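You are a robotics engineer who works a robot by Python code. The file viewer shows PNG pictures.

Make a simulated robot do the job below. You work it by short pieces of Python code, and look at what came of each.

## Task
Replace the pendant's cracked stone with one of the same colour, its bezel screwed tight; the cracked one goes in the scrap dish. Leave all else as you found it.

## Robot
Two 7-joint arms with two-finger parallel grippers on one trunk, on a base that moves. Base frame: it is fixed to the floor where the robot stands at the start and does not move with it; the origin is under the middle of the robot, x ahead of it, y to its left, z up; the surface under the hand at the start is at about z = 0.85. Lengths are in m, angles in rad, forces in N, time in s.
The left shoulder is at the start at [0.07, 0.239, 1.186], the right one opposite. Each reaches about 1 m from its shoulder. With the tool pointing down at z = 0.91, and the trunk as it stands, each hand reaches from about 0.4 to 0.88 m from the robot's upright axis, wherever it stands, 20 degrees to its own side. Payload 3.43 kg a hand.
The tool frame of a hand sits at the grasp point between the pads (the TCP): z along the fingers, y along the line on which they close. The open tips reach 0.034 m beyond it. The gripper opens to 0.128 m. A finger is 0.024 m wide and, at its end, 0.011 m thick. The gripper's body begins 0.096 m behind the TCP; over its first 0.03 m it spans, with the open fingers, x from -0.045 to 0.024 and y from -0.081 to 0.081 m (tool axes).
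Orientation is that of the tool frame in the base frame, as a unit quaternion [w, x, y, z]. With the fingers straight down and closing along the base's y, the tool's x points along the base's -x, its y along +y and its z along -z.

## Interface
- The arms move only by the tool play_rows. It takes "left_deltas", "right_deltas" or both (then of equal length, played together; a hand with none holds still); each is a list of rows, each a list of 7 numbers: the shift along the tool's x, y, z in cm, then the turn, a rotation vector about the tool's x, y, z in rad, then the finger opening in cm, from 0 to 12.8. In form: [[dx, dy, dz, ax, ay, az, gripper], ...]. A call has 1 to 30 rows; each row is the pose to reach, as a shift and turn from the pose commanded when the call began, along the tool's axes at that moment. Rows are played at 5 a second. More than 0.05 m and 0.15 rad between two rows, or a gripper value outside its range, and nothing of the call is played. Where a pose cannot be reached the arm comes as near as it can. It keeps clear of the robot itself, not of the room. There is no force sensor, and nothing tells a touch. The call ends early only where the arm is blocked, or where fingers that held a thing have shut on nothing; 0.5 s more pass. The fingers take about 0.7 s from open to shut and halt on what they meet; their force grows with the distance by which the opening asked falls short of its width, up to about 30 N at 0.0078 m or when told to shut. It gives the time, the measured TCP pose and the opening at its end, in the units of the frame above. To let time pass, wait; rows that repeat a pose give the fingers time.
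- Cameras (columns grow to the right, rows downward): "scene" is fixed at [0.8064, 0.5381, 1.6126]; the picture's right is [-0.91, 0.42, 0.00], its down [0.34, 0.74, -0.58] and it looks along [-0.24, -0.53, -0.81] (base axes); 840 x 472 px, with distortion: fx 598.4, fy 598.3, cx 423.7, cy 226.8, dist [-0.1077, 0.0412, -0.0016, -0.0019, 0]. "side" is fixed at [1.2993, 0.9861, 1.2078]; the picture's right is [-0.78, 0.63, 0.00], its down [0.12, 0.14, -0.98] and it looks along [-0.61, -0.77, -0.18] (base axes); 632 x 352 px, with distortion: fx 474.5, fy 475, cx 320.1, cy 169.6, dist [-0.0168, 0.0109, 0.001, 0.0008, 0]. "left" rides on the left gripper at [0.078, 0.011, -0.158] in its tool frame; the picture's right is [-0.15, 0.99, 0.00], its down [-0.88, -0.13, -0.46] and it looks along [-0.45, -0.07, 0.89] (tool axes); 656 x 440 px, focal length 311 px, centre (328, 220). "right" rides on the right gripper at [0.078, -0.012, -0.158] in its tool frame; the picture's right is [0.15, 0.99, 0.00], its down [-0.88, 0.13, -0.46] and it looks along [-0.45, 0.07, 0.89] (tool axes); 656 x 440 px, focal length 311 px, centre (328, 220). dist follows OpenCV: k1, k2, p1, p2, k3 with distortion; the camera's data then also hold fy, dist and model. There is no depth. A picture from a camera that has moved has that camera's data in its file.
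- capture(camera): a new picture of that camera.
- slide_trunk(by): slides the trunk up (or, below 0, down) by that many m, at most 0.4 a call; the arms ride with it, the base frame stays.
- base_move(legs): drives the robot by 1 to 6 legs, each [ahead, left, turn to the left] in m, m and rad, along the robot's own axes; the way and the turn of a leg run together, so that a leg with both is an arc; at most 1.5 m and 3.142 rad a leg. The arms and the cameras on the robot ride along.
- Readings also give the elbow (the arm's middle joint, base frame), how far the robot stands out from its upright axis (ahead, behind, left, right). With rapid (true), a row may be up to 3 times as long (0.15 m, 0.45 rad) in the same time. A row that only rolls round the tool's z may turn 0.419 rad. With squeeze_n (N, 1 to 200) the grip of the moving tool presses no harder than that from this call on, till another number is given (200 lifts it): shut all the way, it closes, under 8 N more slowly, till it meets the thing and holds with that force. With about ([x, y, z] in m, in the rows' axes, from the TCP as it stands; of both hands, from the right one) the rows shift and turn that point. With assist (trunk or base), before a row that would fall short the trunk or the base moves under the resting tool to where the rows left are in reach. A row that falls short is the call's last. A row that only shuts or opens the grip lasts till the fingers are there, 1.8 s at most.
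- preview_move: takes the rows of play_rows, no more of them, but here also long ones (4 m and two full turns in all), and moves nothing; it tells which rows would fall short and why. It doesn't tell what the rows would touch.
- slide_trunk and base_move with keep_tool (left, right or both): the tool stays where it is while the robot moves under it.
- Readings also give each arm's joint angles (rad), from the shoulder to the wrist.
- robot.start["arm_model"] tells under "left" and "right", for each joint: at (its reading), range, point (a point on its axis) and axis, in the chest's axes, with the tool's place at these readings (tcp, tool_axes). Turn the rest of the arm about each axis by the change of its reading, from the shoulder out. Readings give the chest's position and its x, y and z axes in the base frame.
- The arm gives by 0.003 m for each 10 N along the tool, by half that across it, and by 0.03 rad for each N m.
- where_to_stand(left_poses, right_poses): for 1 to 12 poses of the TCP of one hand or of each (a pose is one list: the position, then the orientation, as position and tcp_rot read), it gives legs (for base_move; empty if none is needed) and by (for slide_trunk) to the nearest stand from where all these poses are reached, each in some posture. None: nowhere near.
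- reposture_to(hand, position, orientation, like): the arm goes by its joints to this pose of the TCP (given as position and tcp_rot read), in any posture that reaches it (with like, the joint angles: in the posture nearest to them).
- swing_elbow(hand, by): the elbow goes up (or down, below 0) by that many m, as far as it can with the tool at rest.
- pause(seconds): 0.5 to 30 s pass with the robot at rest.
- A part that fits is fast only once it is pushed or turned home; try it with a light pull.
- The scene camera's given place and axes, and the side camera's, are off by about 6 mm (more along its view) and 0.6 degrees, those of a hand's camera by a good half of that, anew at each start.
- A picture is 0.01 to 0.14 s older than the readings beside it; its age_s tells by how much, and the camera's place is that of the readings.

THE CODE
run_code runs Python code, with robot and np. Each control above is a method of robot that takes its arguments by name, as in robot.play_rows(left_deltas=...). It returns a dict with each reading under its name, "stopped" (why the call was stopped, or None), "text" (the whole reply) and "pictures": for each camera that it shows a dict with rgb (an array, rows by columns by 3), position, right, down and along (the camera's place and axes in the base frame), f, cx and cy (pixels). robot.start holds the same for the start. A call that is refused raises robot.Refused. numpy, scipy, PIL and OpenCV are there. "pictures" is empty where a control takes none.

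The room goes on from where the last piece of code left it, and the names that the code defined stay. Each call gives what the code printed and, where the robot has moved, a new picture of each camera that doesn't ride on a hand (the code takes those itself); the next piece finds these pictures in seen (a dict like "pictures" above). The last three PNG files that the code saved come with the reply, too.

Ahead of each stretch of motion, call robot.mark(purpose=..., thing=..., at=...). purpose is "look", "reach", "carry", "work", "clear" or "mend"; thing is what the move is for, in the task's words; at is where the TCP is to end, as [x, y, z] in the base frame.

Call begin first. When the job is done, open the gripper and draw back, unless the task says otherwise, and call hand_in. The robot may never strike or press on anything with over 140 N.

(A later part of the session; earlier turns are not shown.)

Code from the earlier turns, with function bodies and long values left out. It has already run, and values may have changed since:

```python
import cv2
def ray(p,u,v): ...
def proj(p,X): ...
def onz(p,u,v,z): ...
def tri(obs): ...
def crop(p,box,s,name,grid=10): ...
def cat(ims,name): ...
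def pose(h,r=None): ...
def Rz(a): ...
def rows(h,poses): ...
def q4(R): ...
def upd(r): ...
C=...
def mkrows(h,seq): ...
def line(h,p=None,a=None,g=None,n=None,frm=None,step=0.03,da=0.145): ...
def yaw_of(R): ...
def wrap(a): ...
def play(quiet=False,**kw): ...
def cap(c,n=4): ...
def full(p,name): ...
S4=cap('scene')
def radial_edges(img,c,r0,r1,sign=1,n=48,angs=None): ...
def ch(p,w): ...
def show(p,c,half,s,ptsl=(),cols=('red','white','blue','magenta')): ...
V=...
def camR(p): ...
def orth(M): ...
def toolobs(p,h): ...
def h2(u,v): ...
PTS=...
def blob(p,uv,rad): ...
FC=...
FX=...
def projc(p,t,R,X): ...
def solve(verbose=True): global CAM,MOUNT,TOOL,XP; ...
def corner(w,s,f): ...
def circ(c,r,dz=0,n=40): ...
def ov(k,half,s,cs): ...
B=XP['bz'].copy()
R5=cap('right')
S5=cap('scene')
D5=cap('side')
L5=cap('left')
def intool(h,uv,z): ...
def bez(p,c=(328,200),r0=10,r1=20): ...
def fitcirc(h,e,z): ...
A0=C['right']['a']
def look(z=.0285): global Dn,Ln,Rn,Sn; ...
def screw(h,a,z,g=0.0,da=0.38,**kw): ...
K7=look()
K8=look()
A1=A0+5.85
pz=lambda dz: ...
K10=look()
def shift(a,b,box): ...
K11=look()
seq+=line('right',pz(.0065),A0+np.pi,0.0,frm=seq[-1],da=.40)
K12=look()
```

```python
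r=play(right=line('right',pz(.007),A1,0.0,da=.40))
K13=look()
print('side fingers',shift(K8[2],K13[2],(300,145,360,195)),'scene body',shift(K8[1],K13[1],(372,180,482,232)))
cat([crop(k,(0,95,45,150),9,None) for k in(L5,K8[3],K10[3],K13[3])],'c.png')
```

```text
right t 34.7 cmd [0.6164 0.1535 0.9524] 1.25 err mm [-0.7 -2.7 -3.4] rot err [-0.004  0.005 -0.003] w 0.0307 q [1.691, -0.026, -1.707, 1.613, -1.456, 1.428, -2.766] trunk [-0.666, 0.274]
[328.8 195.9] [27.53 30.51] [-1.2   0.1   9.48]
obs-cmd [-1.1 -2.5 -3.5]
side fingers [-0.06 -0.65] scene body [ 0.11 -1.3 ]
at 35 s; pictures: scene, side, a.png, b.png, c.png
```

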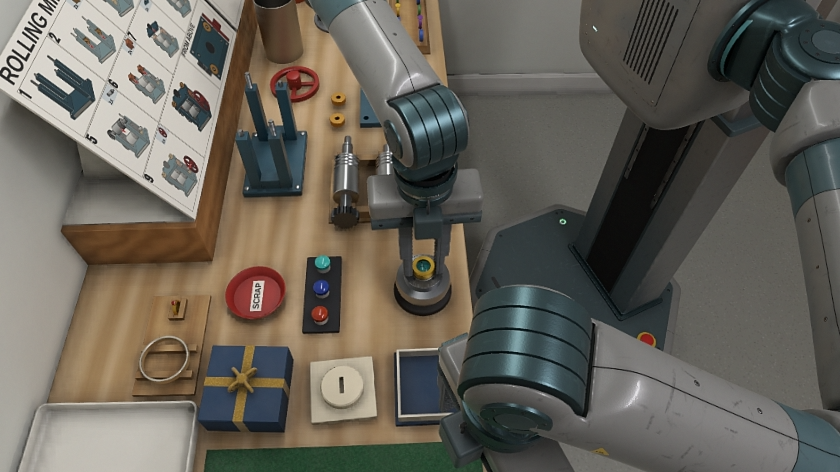

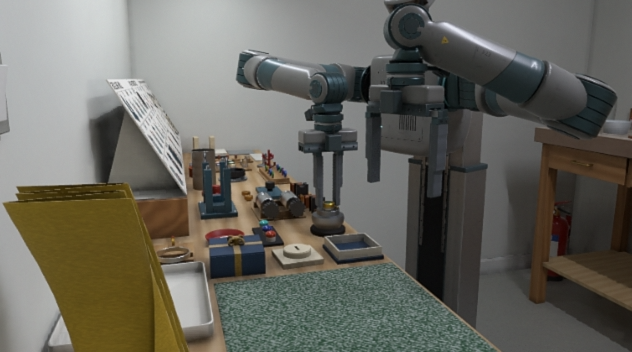

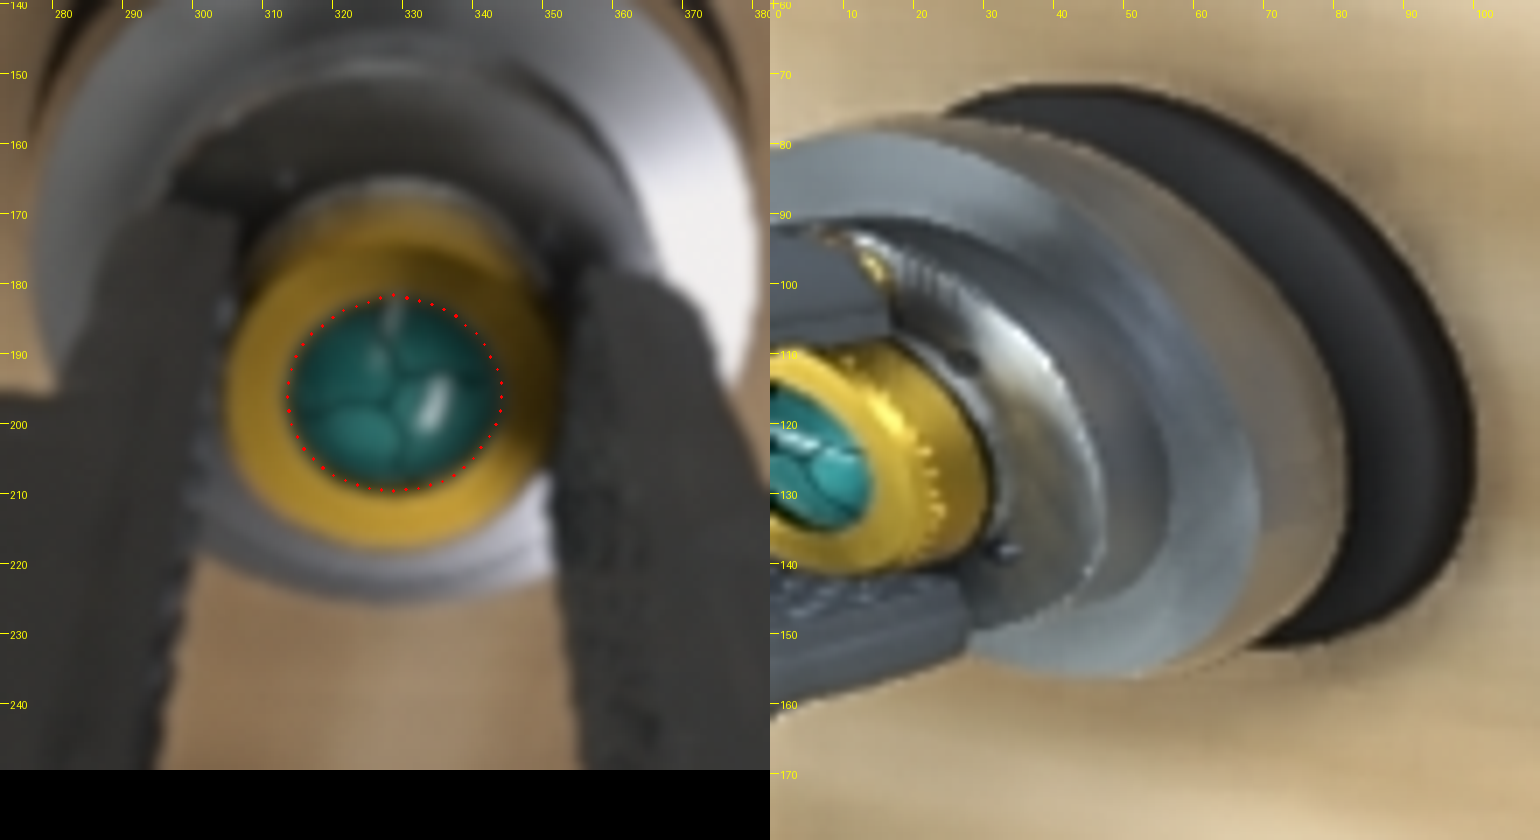

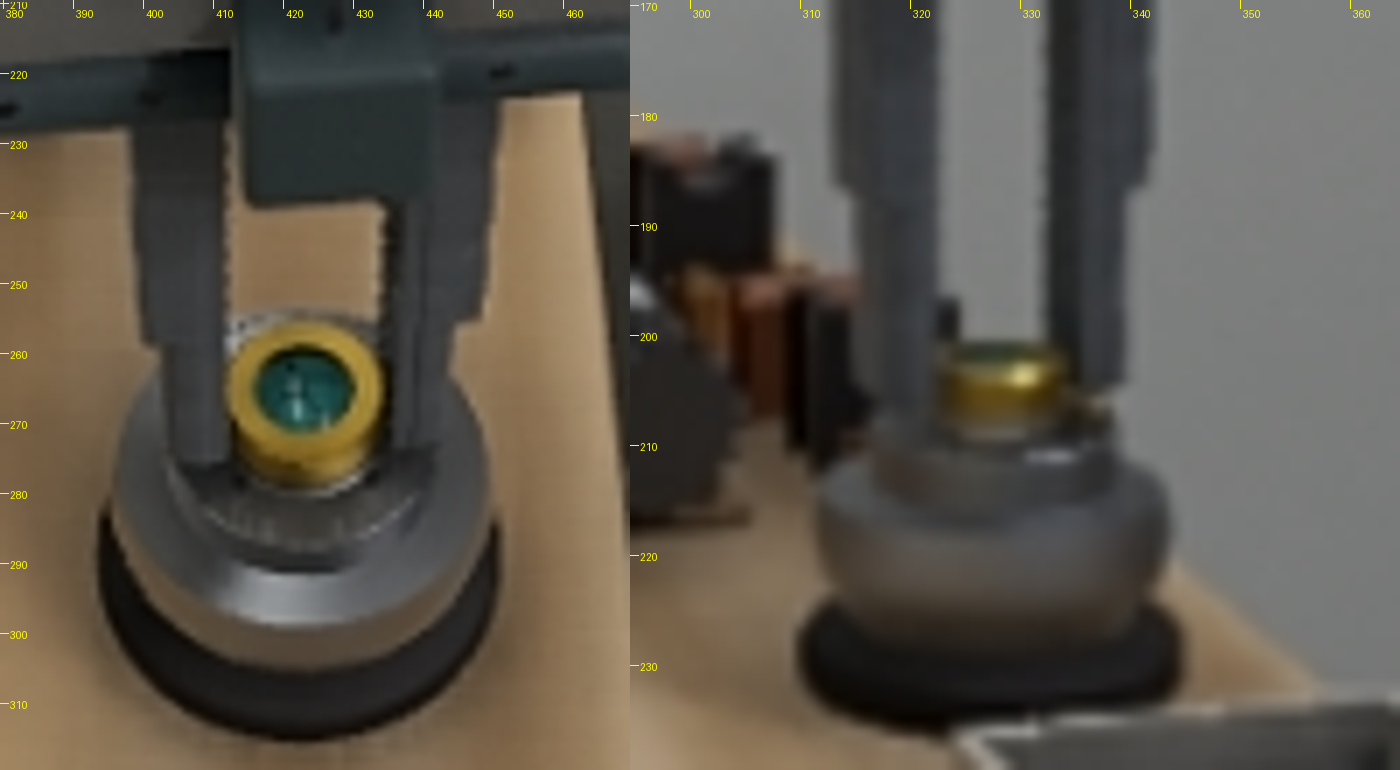

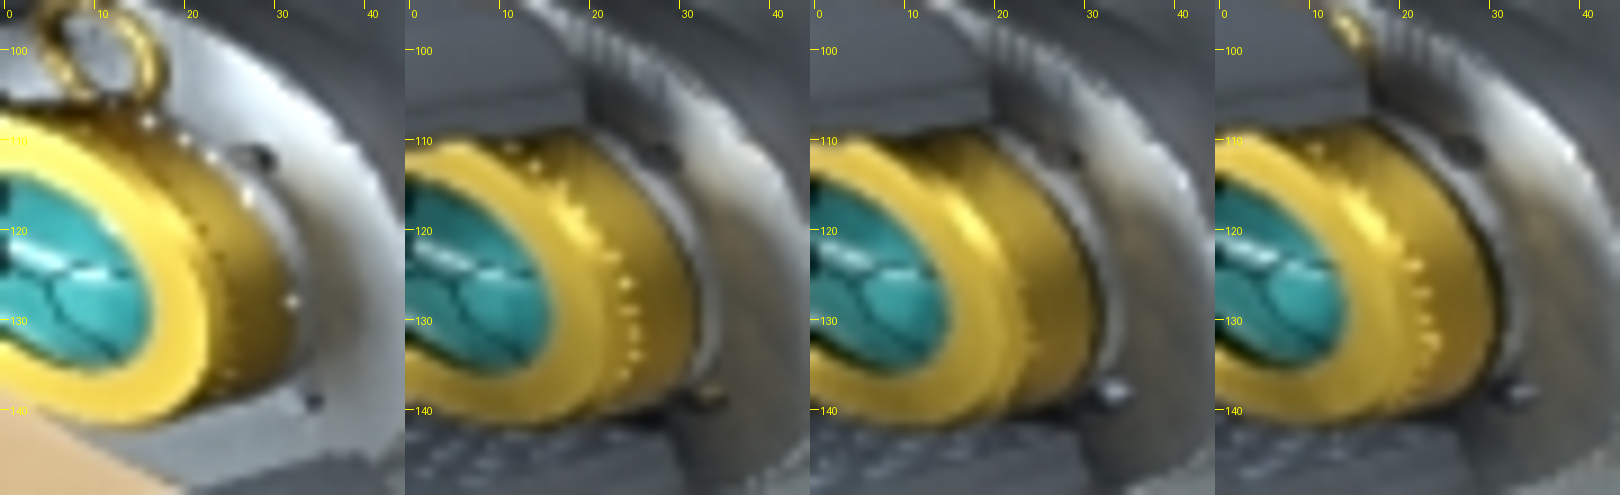

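```python
seq=[(pz(.0036),A1,0.0),(pz(.0036),A1,0.041)]
seq+=line('right',pz(.0036),A0,0.041,frm=seq[-1],da=.40)
seq+=[(pz(.0036),A0,0.0)]
seq+=line('right',pz(.0075),A0+np.pi,0.0,frm=seq[-1],da=.40)
r=play(right=seq)
K14=look()
print('side fingers',shift(K7[2],K14[2],(300,145,360,195)),'scene body',shift(K7[1],K14[1],(385,200,470,240)))
cat([crop(k,(0,95,45,150),9,None) for k in(L5,K7[3],K12[3],K14[3])],'c.png')
```

```text
right t 41.2 cmd [0.6164 0.1535 0.9529] -1.458 err mm [-1.2 -2.2  0.2] rot err [0.    0.    0.001] w 0.0308 q [1.799, -0.047, -1.824, 1.609, -1.349, 1.304, -0.086] trunk [-0.666, 0.274]
[328.83 194.49] [29.18 29.91] [-0.32  0.16  9.67]
obs-cmd [-2.  -2.4  0.1]
side fingers [-0.04 -2.41] scene body [-0.19 -2.67]
at 41 s; pictures: scene, side, a.png, b.png, c.png
```

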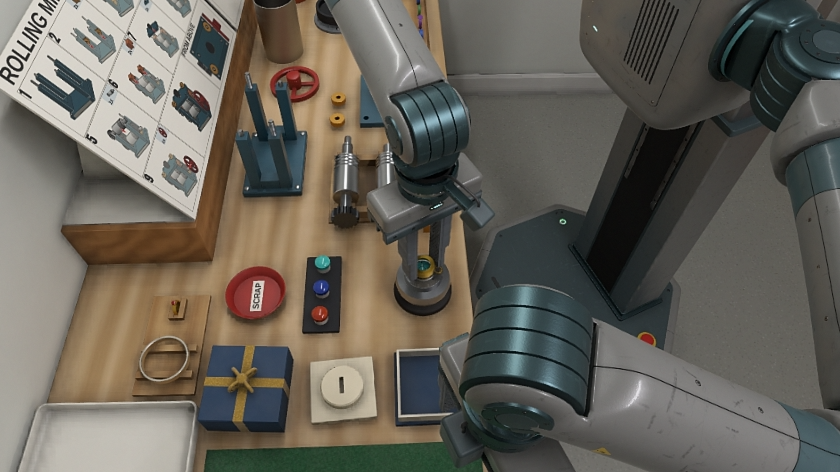

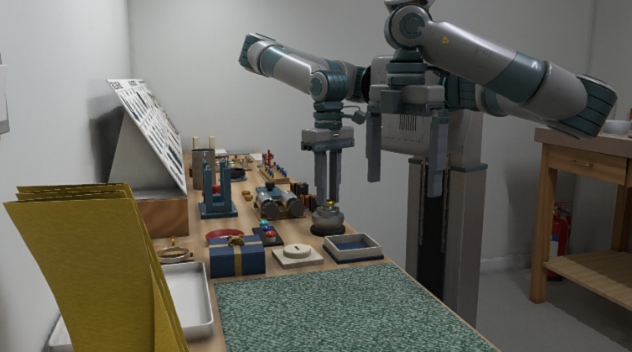

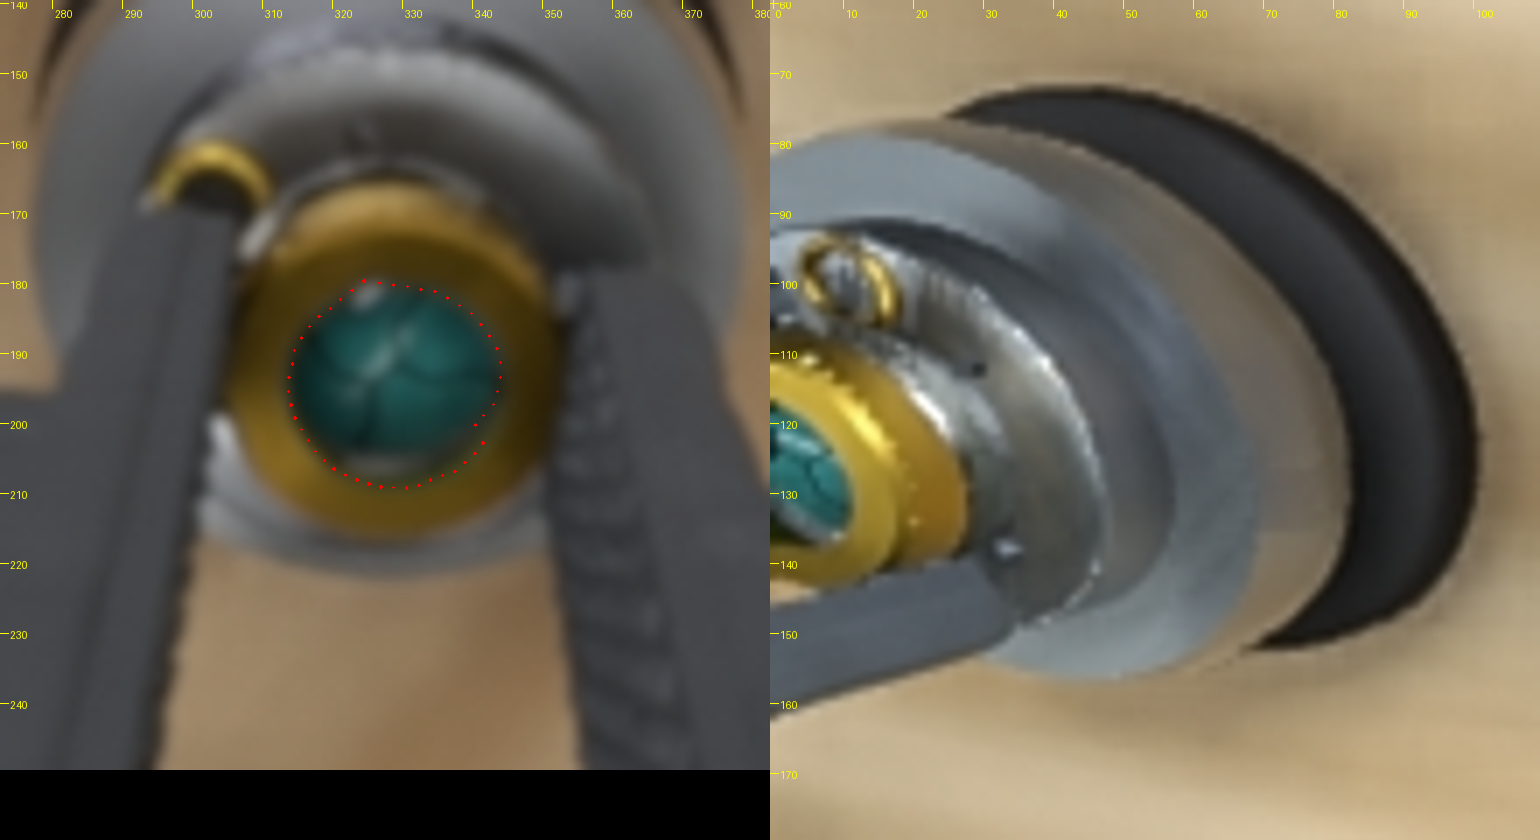

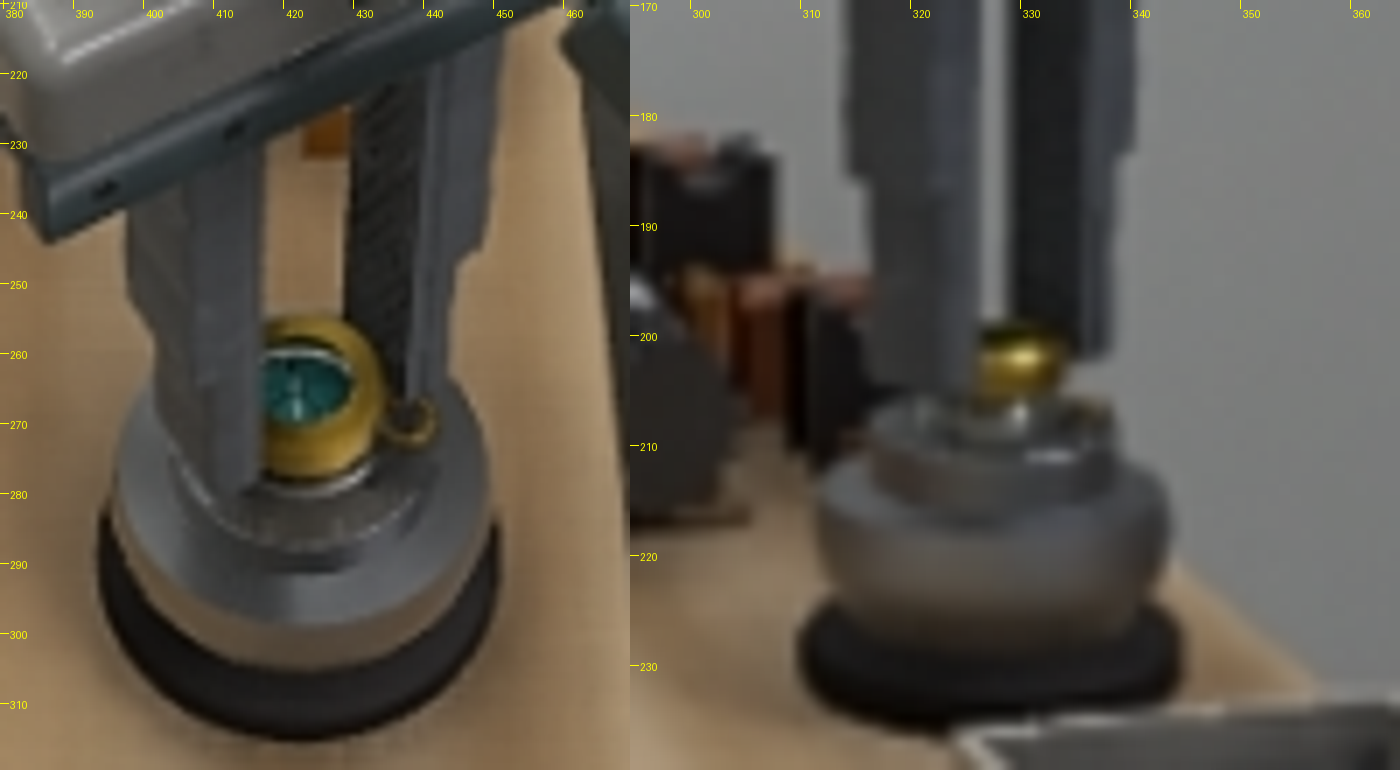

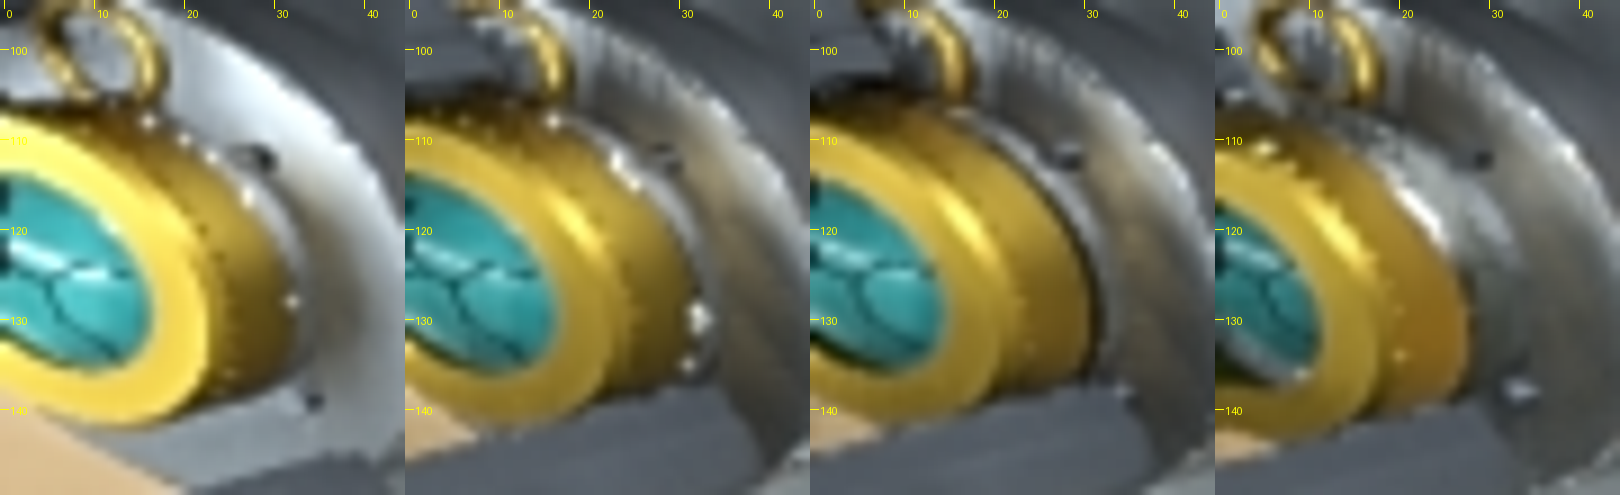

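```python
from scipy.interpolate import PchipInterpolator
def path(h,keys):
    """keys: (row index, p, a, g); smooth curve from the commanded pose"""
    ks=[0]+[k[0] for k in keys];Y=[[*C[h]['p'],C[h]['a'],C[h]['g']]]+[[*k[1],k[2],k[3]] for k in keys]
    Y=np.array(Y,float);f=PchipInterpolator(ks,Y)
    return [(f(i)[:3],float(np.interp(i,ks,Y[:,3])),float(np.interp(i,ks,Y[:,4]))) for i in range(1,ks[-1]+1)]
a=C['right']['a']
robot.mark(purpose='carry',thing='bezel',at=[0.54,-0.12,1.02])
rs=path('right',[(1,pz(.016),a,0),(2,pz(.035),a,0),(4,[0.603,0.108,1.01],a+.28,0),(12,[0.54,-0.12,1.02],a+1.44,0)])
ls=path('left',[(3,C['left']['p']+[-.002,-.01,0],0.03,.125),(12,[0.635,0.205,1.02],0.45,0.075)])
r=play(right=rs,left=ls)
L6=cap('left');S6=cap('scene');D6=cap('side');R6=cap('right')
full(L6,'l.png')
def tcam(p):
    t,R=toolobs(p,p['cam']);m=MOUNT[p['cam']];return t+R.apply(m[0]),R*m[1]
def camof(p): return tcam(p) if p['cam'] in('left','right') else CAM['S' if p['cam']=='scene' else 'D']
def at(p,X,half,s,cs=()):
    K=camof(p);return show(p,projc(p,*K,X)[0],half,s,[projc(p,*K,c) for c in cs])
cat([at(L6,B,40,10),at(R6,B,40,10)],'a.png');cat([at(S6,B,25,15),at(D6,B,16,24)],'b.png')
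```

```text
left t 44.9 cmd [0.635 0.205 1.02 ] 0.45 err mm [-1.3 -1.1  3. ] rot err [ 0.001  0.004 -0.002] w 0.0754 q [1.581, 0.733, -1.363, 2.019, 1.672, -1.761, 1.747] trunk [-0.666, 0.274]
right t 44.9 cmd [ 0.54 -0.12  1.02] -0.018 err mm [-2.5 -1.7 -0.2] rot err [-0.002  0.    -0.004] w 0.0308 q [1.868, 0.634, -1.689, 2.288, -1.354, 1.463, -1.492] trunk [-0.666, 0.274]
at 45 s; pictures: scene, side, l.png, a.png, b.png
```

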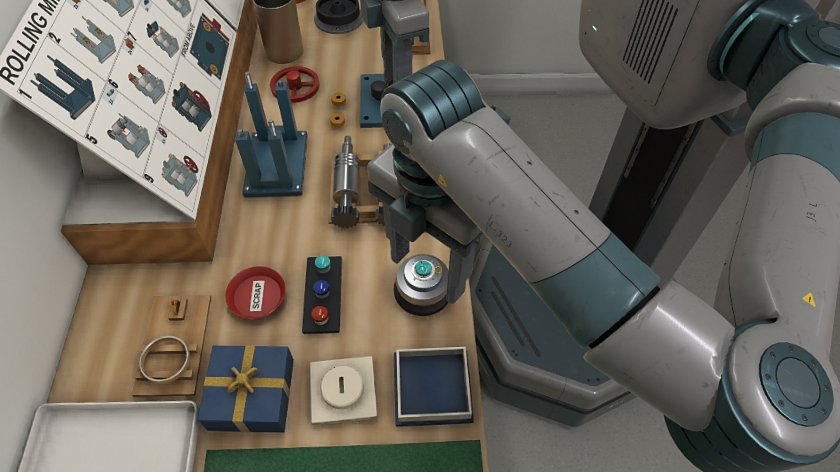

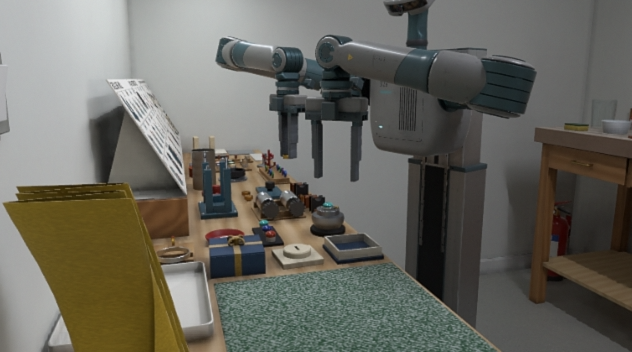

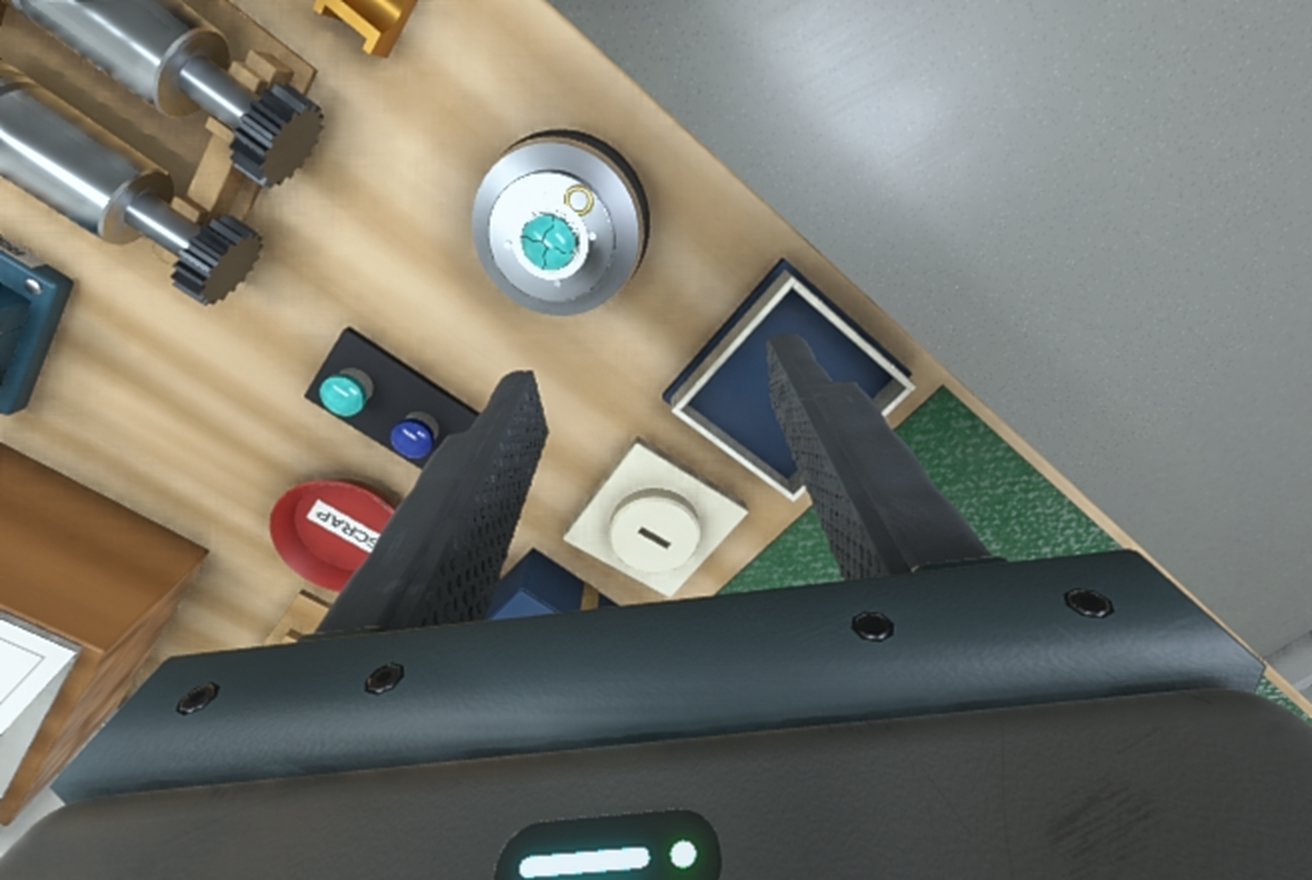

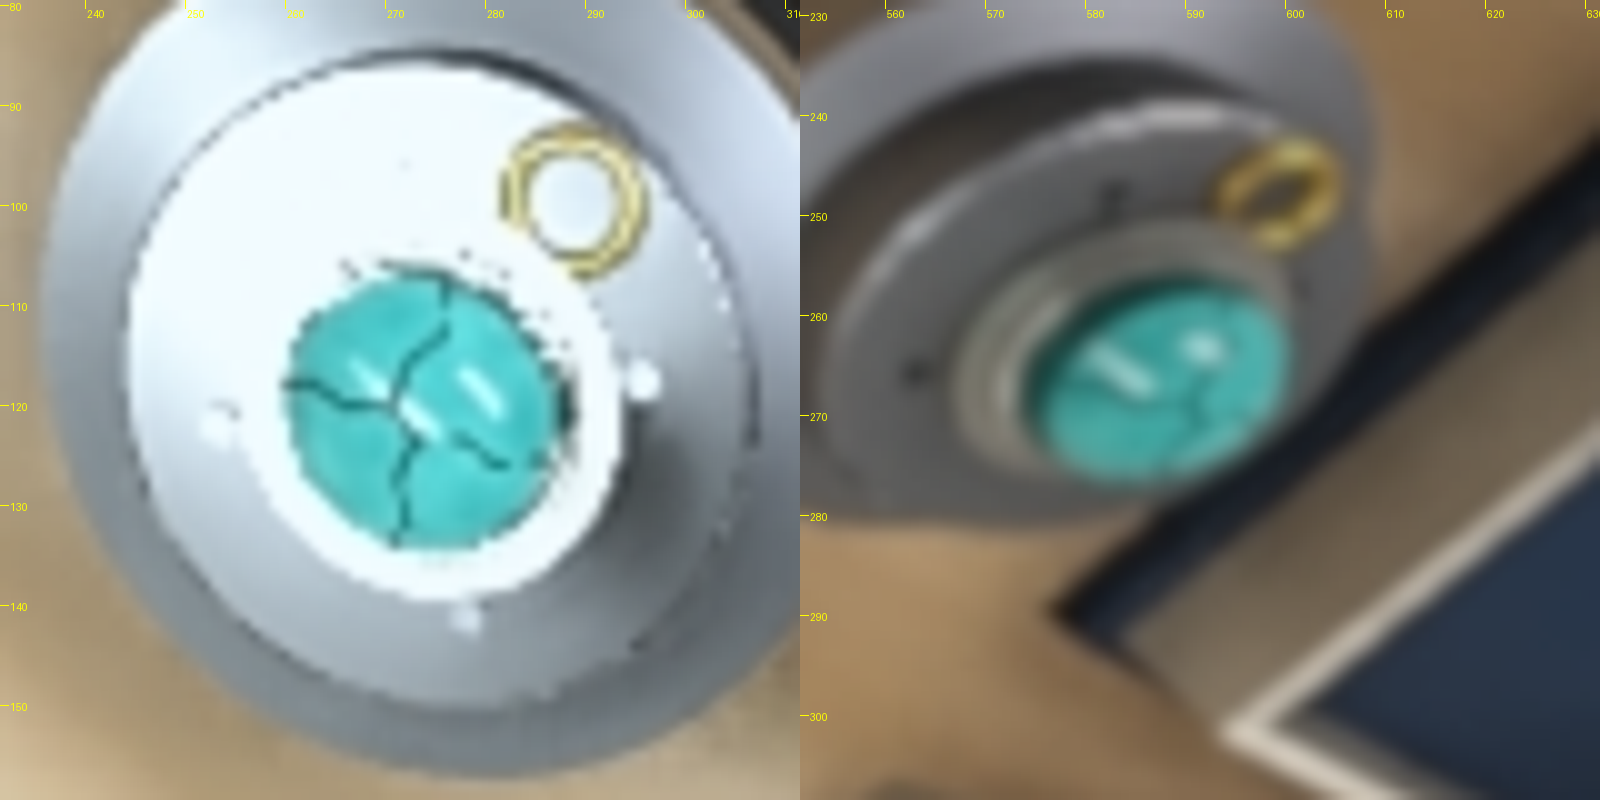

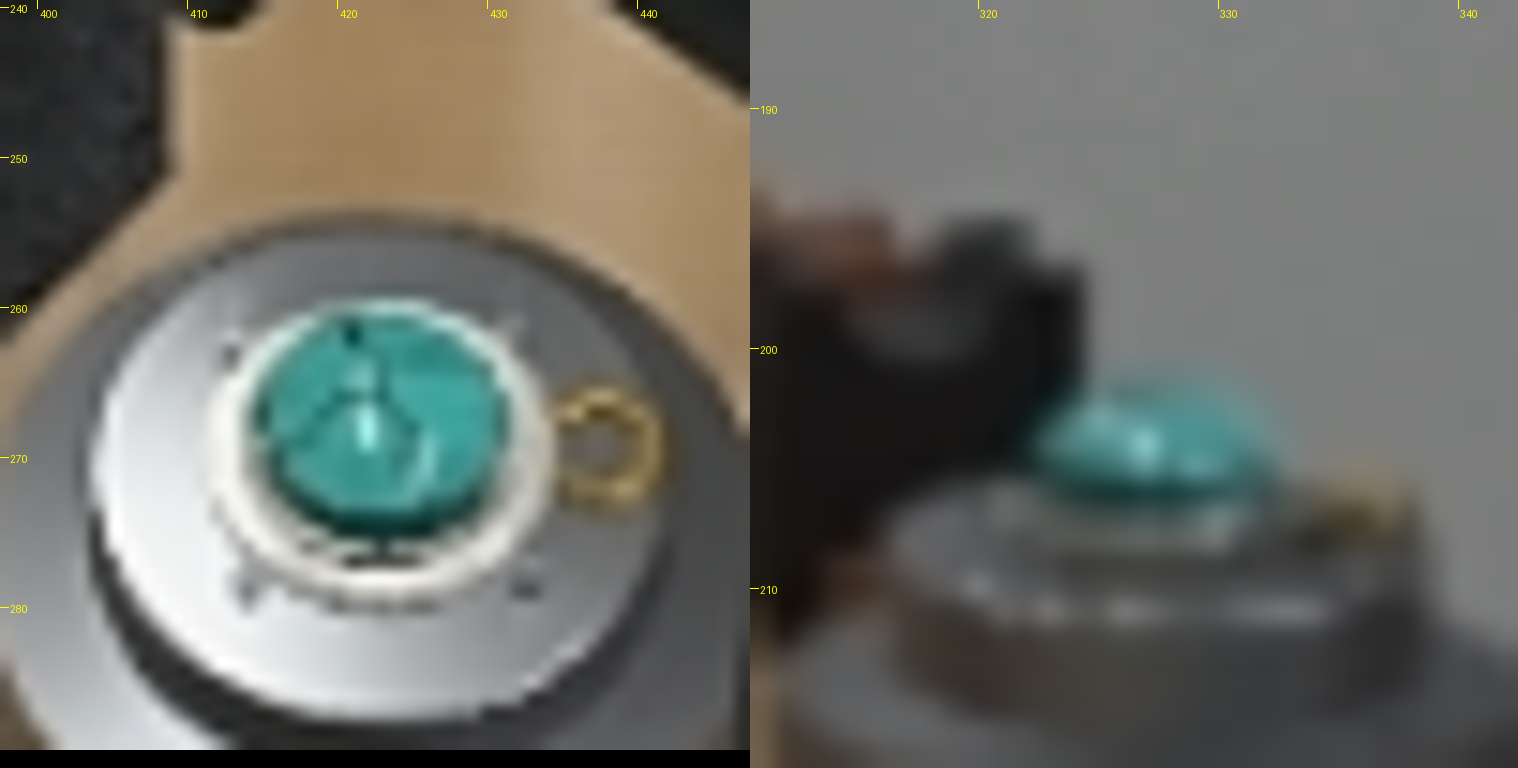

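```python
robot.mark(purpose='reach',thing='cracked stone',at=[0.6144,0.1513,0.947])
AL=0.9
r=play(left=path('left',[(2,[0.621,0.167,0.993],0.675,.055),(4,[0.6152,0.1522,0.961],AL,0.034)]))
L7=cap('left');S7=cap('scene');D7=cap('side');R7=cap('right')
full(L7,'l.png')
cat([at(L7,B,50,9),at(R7,B,40,9)],'a.png');cat([at(S7,B,35,11),at(D7,B,20,19)],'b.png')
```

```text
left t 46.6 cmd [0.6152 0.1522 0.961 ] 0.9 err mm [-1.5 -2.1  1.8] rot err [ 0.003  0.004 -0.007] w 0.0345 q [1.504, 0.637, -1.447, 2.084, 1.564, -1.672, 2.34] trunk [-0.666, 0.274]
at 47 s; pictures: scene, side, l.png, a.png, b.png
```

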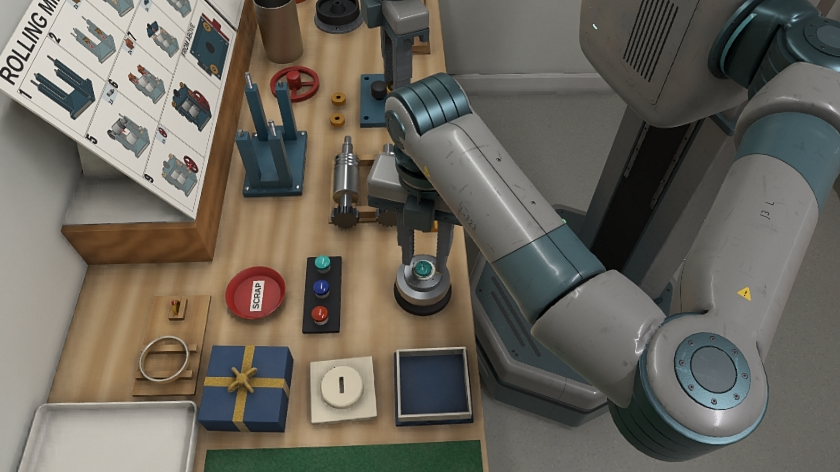

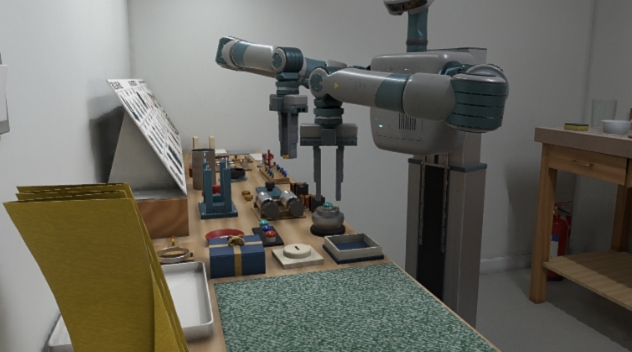

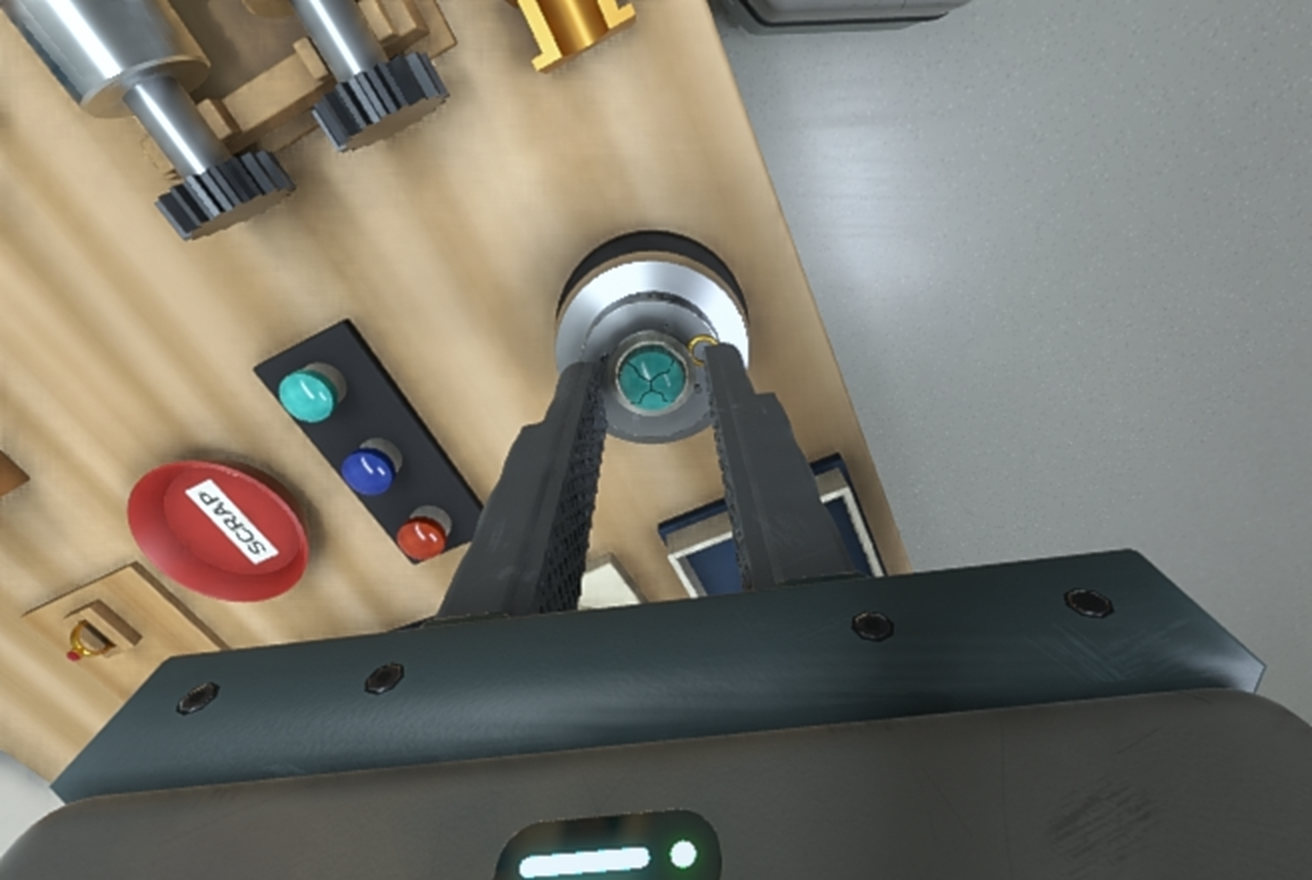

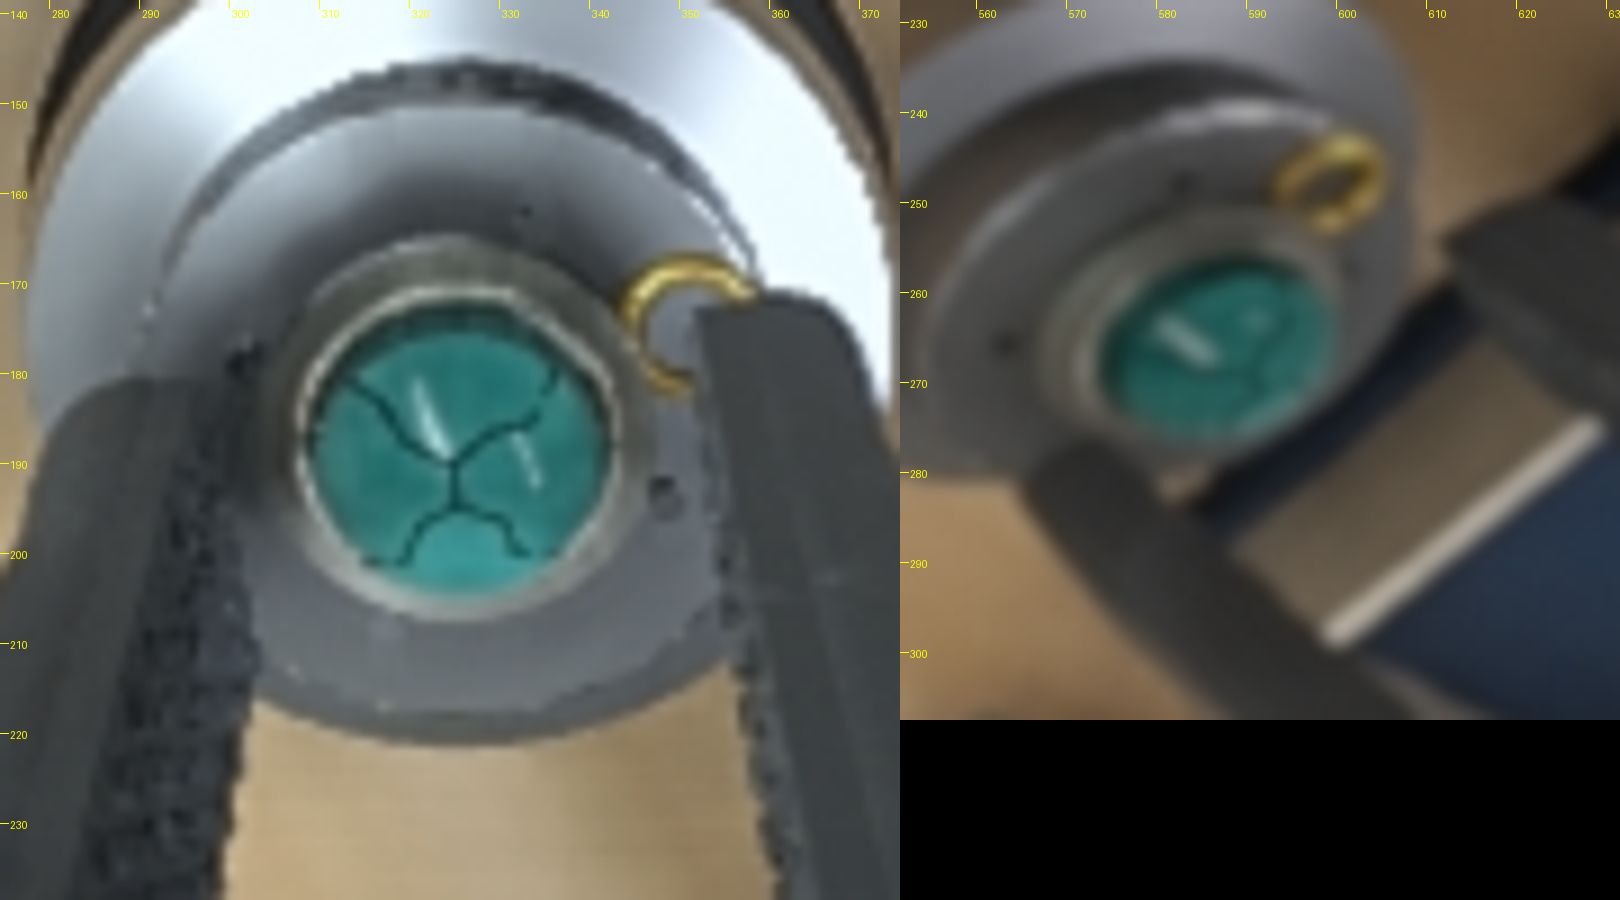

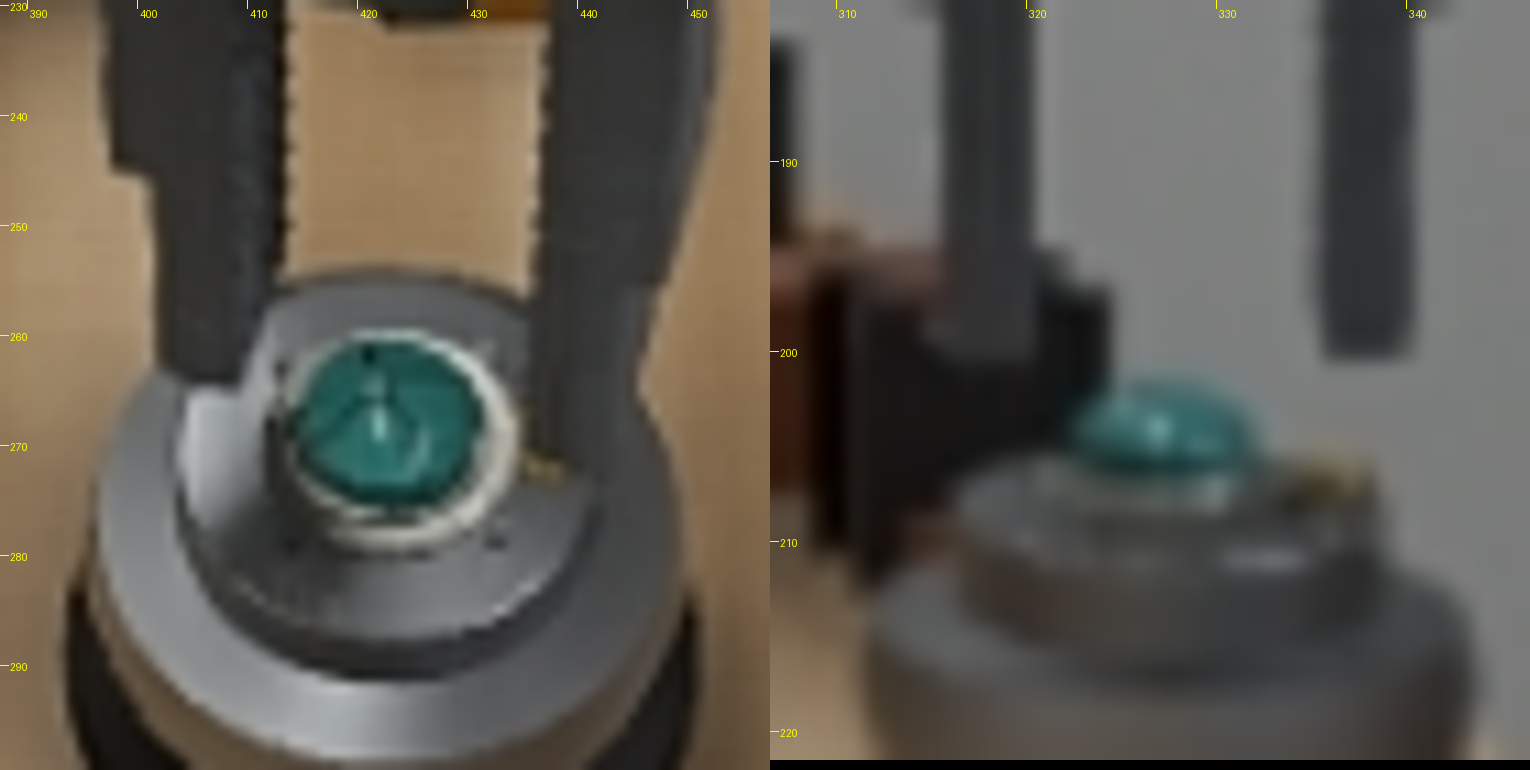

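```python
V.update({'L6':L6,'L7':L7,'R7':R7,'R5':R5})
PTS['bz']['R5']=(329.22,194.51)
PTS['bail'].update({'L6':(288.9,99.5),'L7':(351.5,174.6),'R7':(599.3,248.1),'R5':(353.8,204.5)})
PTS['J1']={'L7':(325,190),'L6':(271,120),'L0':(67.3,221)}
PTS['slot']['L6']=blob(L6,h2(654,538),12)
PTS['B1']['L6']=h2(791,277);PTS['B2']['L6']=h2(671,409);PTS['B3']['L6']=h2(794,500);PTS['B4']['L6']=h2(915,387)
FC+=[('left',.0345,1,1,351.6,173),('left',.0345,-1,-1,303.7,212),('left',.0754,-1,1,265.8,184.7),('left',.0754,-1,-1,274,216.3),('left',.0754,1,1,382.8,168.3)]
FX+=[('D','L7',1,-1,335.5,200.5),('D','L7',-1,-1,320.5,200.5),('S','L7',-1,-1,409.6,265),('R7','L7',1,1,611,254.5)]
s=solve();B=XP['bz'].copy()
t,R=TOOL['L7'];print('tip',t+R.apply([0,0,.034]),'B in tool',R.inv().apply(B-t))
def ov2(p,k,X,half,s,cs): return show(p,projc(p,*CAM[k],X)[0],half,s,[projc(p,*CAM[k],c) for c in cs])
cs=[circ(B,.011,-.003),circ(B,.0124,-.006),circ(B,.015,-.009)]
X=B-[0,0,.005]
cat([ov2(L7,'L7',X,28,14,cs),ov2(R6,'R7',X,24,16,cs)],'a.png');cat([ov2(S6,'S',X,16,24,cs),ov2(D6,'D',X,12,32,cs)],'b.png')
```

```text
('R0', 'B1', array([-0.16,  2.13]))
('R0', 'B4', array([ 0.09, -1.14]))
('R0', 'h1', array([ 0.28, -0.77]))
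('R1', 'bz', array([ 0.2 , -0.01]))
('R1', 'B1', array([-1.15,  0.03]))
('R1', 'B2', array([-0.66, -1.72]))
('R2', 'bz', array([-0.11, -0.13]))
('R3', 'bz', array([0.05, 0.05]))
('R3', 'B2', array([-1.79,  0.07]))
('R4', 'bz', array([ 0.02, -0.06]))
('R4', 'B2', array([-1.5 , -0.07]))
('R4', 'B3', array([-1.57, -0.06]))
('L0', 'bz', array([0.08, 0.23]))
('L0', 'B3', array([ 0.39, -0.84]))
('L0', 'B4', array([ 0.84, -1.16]))
('L1', 'B1', array([-0.07, -1.19]))
('L1', 'B4', array([-1.04,  2.25]))
('S', 'bz', array([ 0.07, -0.05]))
('S', 'B1', array([-0.93, -0.17]))
('S', 'B2', array([ 0.26, -0.71]))
('S', 'B3', array([ 0.86, -1.22]))
('S', 'B4', array([-1.11, -0.65]))
('D', 'bz', array([0.06, 0.09]))
('D', 'B2', array([-0.64,  1.04]))
('D', 'B3', array([-0.09,  1.44]))
('L6', 'B2', array([-0.82,  0.36]))
('L6', 'B4', array([ 0.81, -1.12]))
('R5', 'bz', array([-0.04, -0.15]))
('right', 0.0449, -1, 1, array([1.26, 0.63]))
('left', 0.1278, 1, 1, array([0.25, 0.82]))
('left', 0.0345, 1, 1, array([-1.02,  0.13]))
mount [-0.69  0.59  0.91  0.56  0.31 -0.06 -1.84  0.07  2.71  0.16 -0.1   0.89]
{'R0': [-0.3, -0.1, 0.1, 0.0, 0.2, -0.3], 'R1': [0.5, 0.9, 0.0, -0.0, -0.3, 0.8], 'R2': [-0.5, 0.9, -0.2, 0.2, 0.1, 0.1], 'R3': [0.1, 0.3, 0.6, 0.3, 0.0, -0.4], 'R4': [1.0, 0.2, -0.0, 0.1, -0.3, -0.5], 'L0': [0.0, -0.5, 0.3, -0.6, -0.0, -0.0], 'L1': [0.4, -0.5, -0.3, 0.1, -0.1, 0.1], 'S': [-0.8, -0.3, -0.6, 0.5, 1.6, 0.9], 'D': [0.0, -0.3, 0.0, 0.7, -0.0, 0.5], 'L6': [-0.6, -0.6, 0.2, -0.1, 0.2, 0.2], 'L7': [-0.9, -0.5, -1.3, -0.1, 0.1, 0.0], 'R7': [-0.6, 1.2, 1.0, 0.7, 0.0, 0.4], 'R5': [1.1, -1.0, -0.4, 0.0, -0.0, -0.1]}
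{'bz': [0.6145, 0.1517, 0.9192], 'B1': [0.6032, 0.264, 0.8737], 'B2': [0.689, 0.2292, 0.8726], 'B3': [0.7224, 0.3166, 0.8725], 'B4': [0.6366, 0.351, 0.8704], 'slot': [0.7714, 0.246, 0.8732], 'h1': [0.5195, -0.1869, 0.8585], 'h2': [0.5645, -0.2023, 0.8604], 'h3': [0.4809, -0.2848, 0.8584], 'h4': [0.5255, -0.302, 0.8588], 'bail': [0.5954, 0.159, 0.909], 'J1': [0.6131, 0.15, 0.9218]}
tip [0.61205291 0.15039234 0.92816463] B in tool [-0.00252743 -0.00117322  0.04291336]
at 47 s; pictures: a.png, b.png
```

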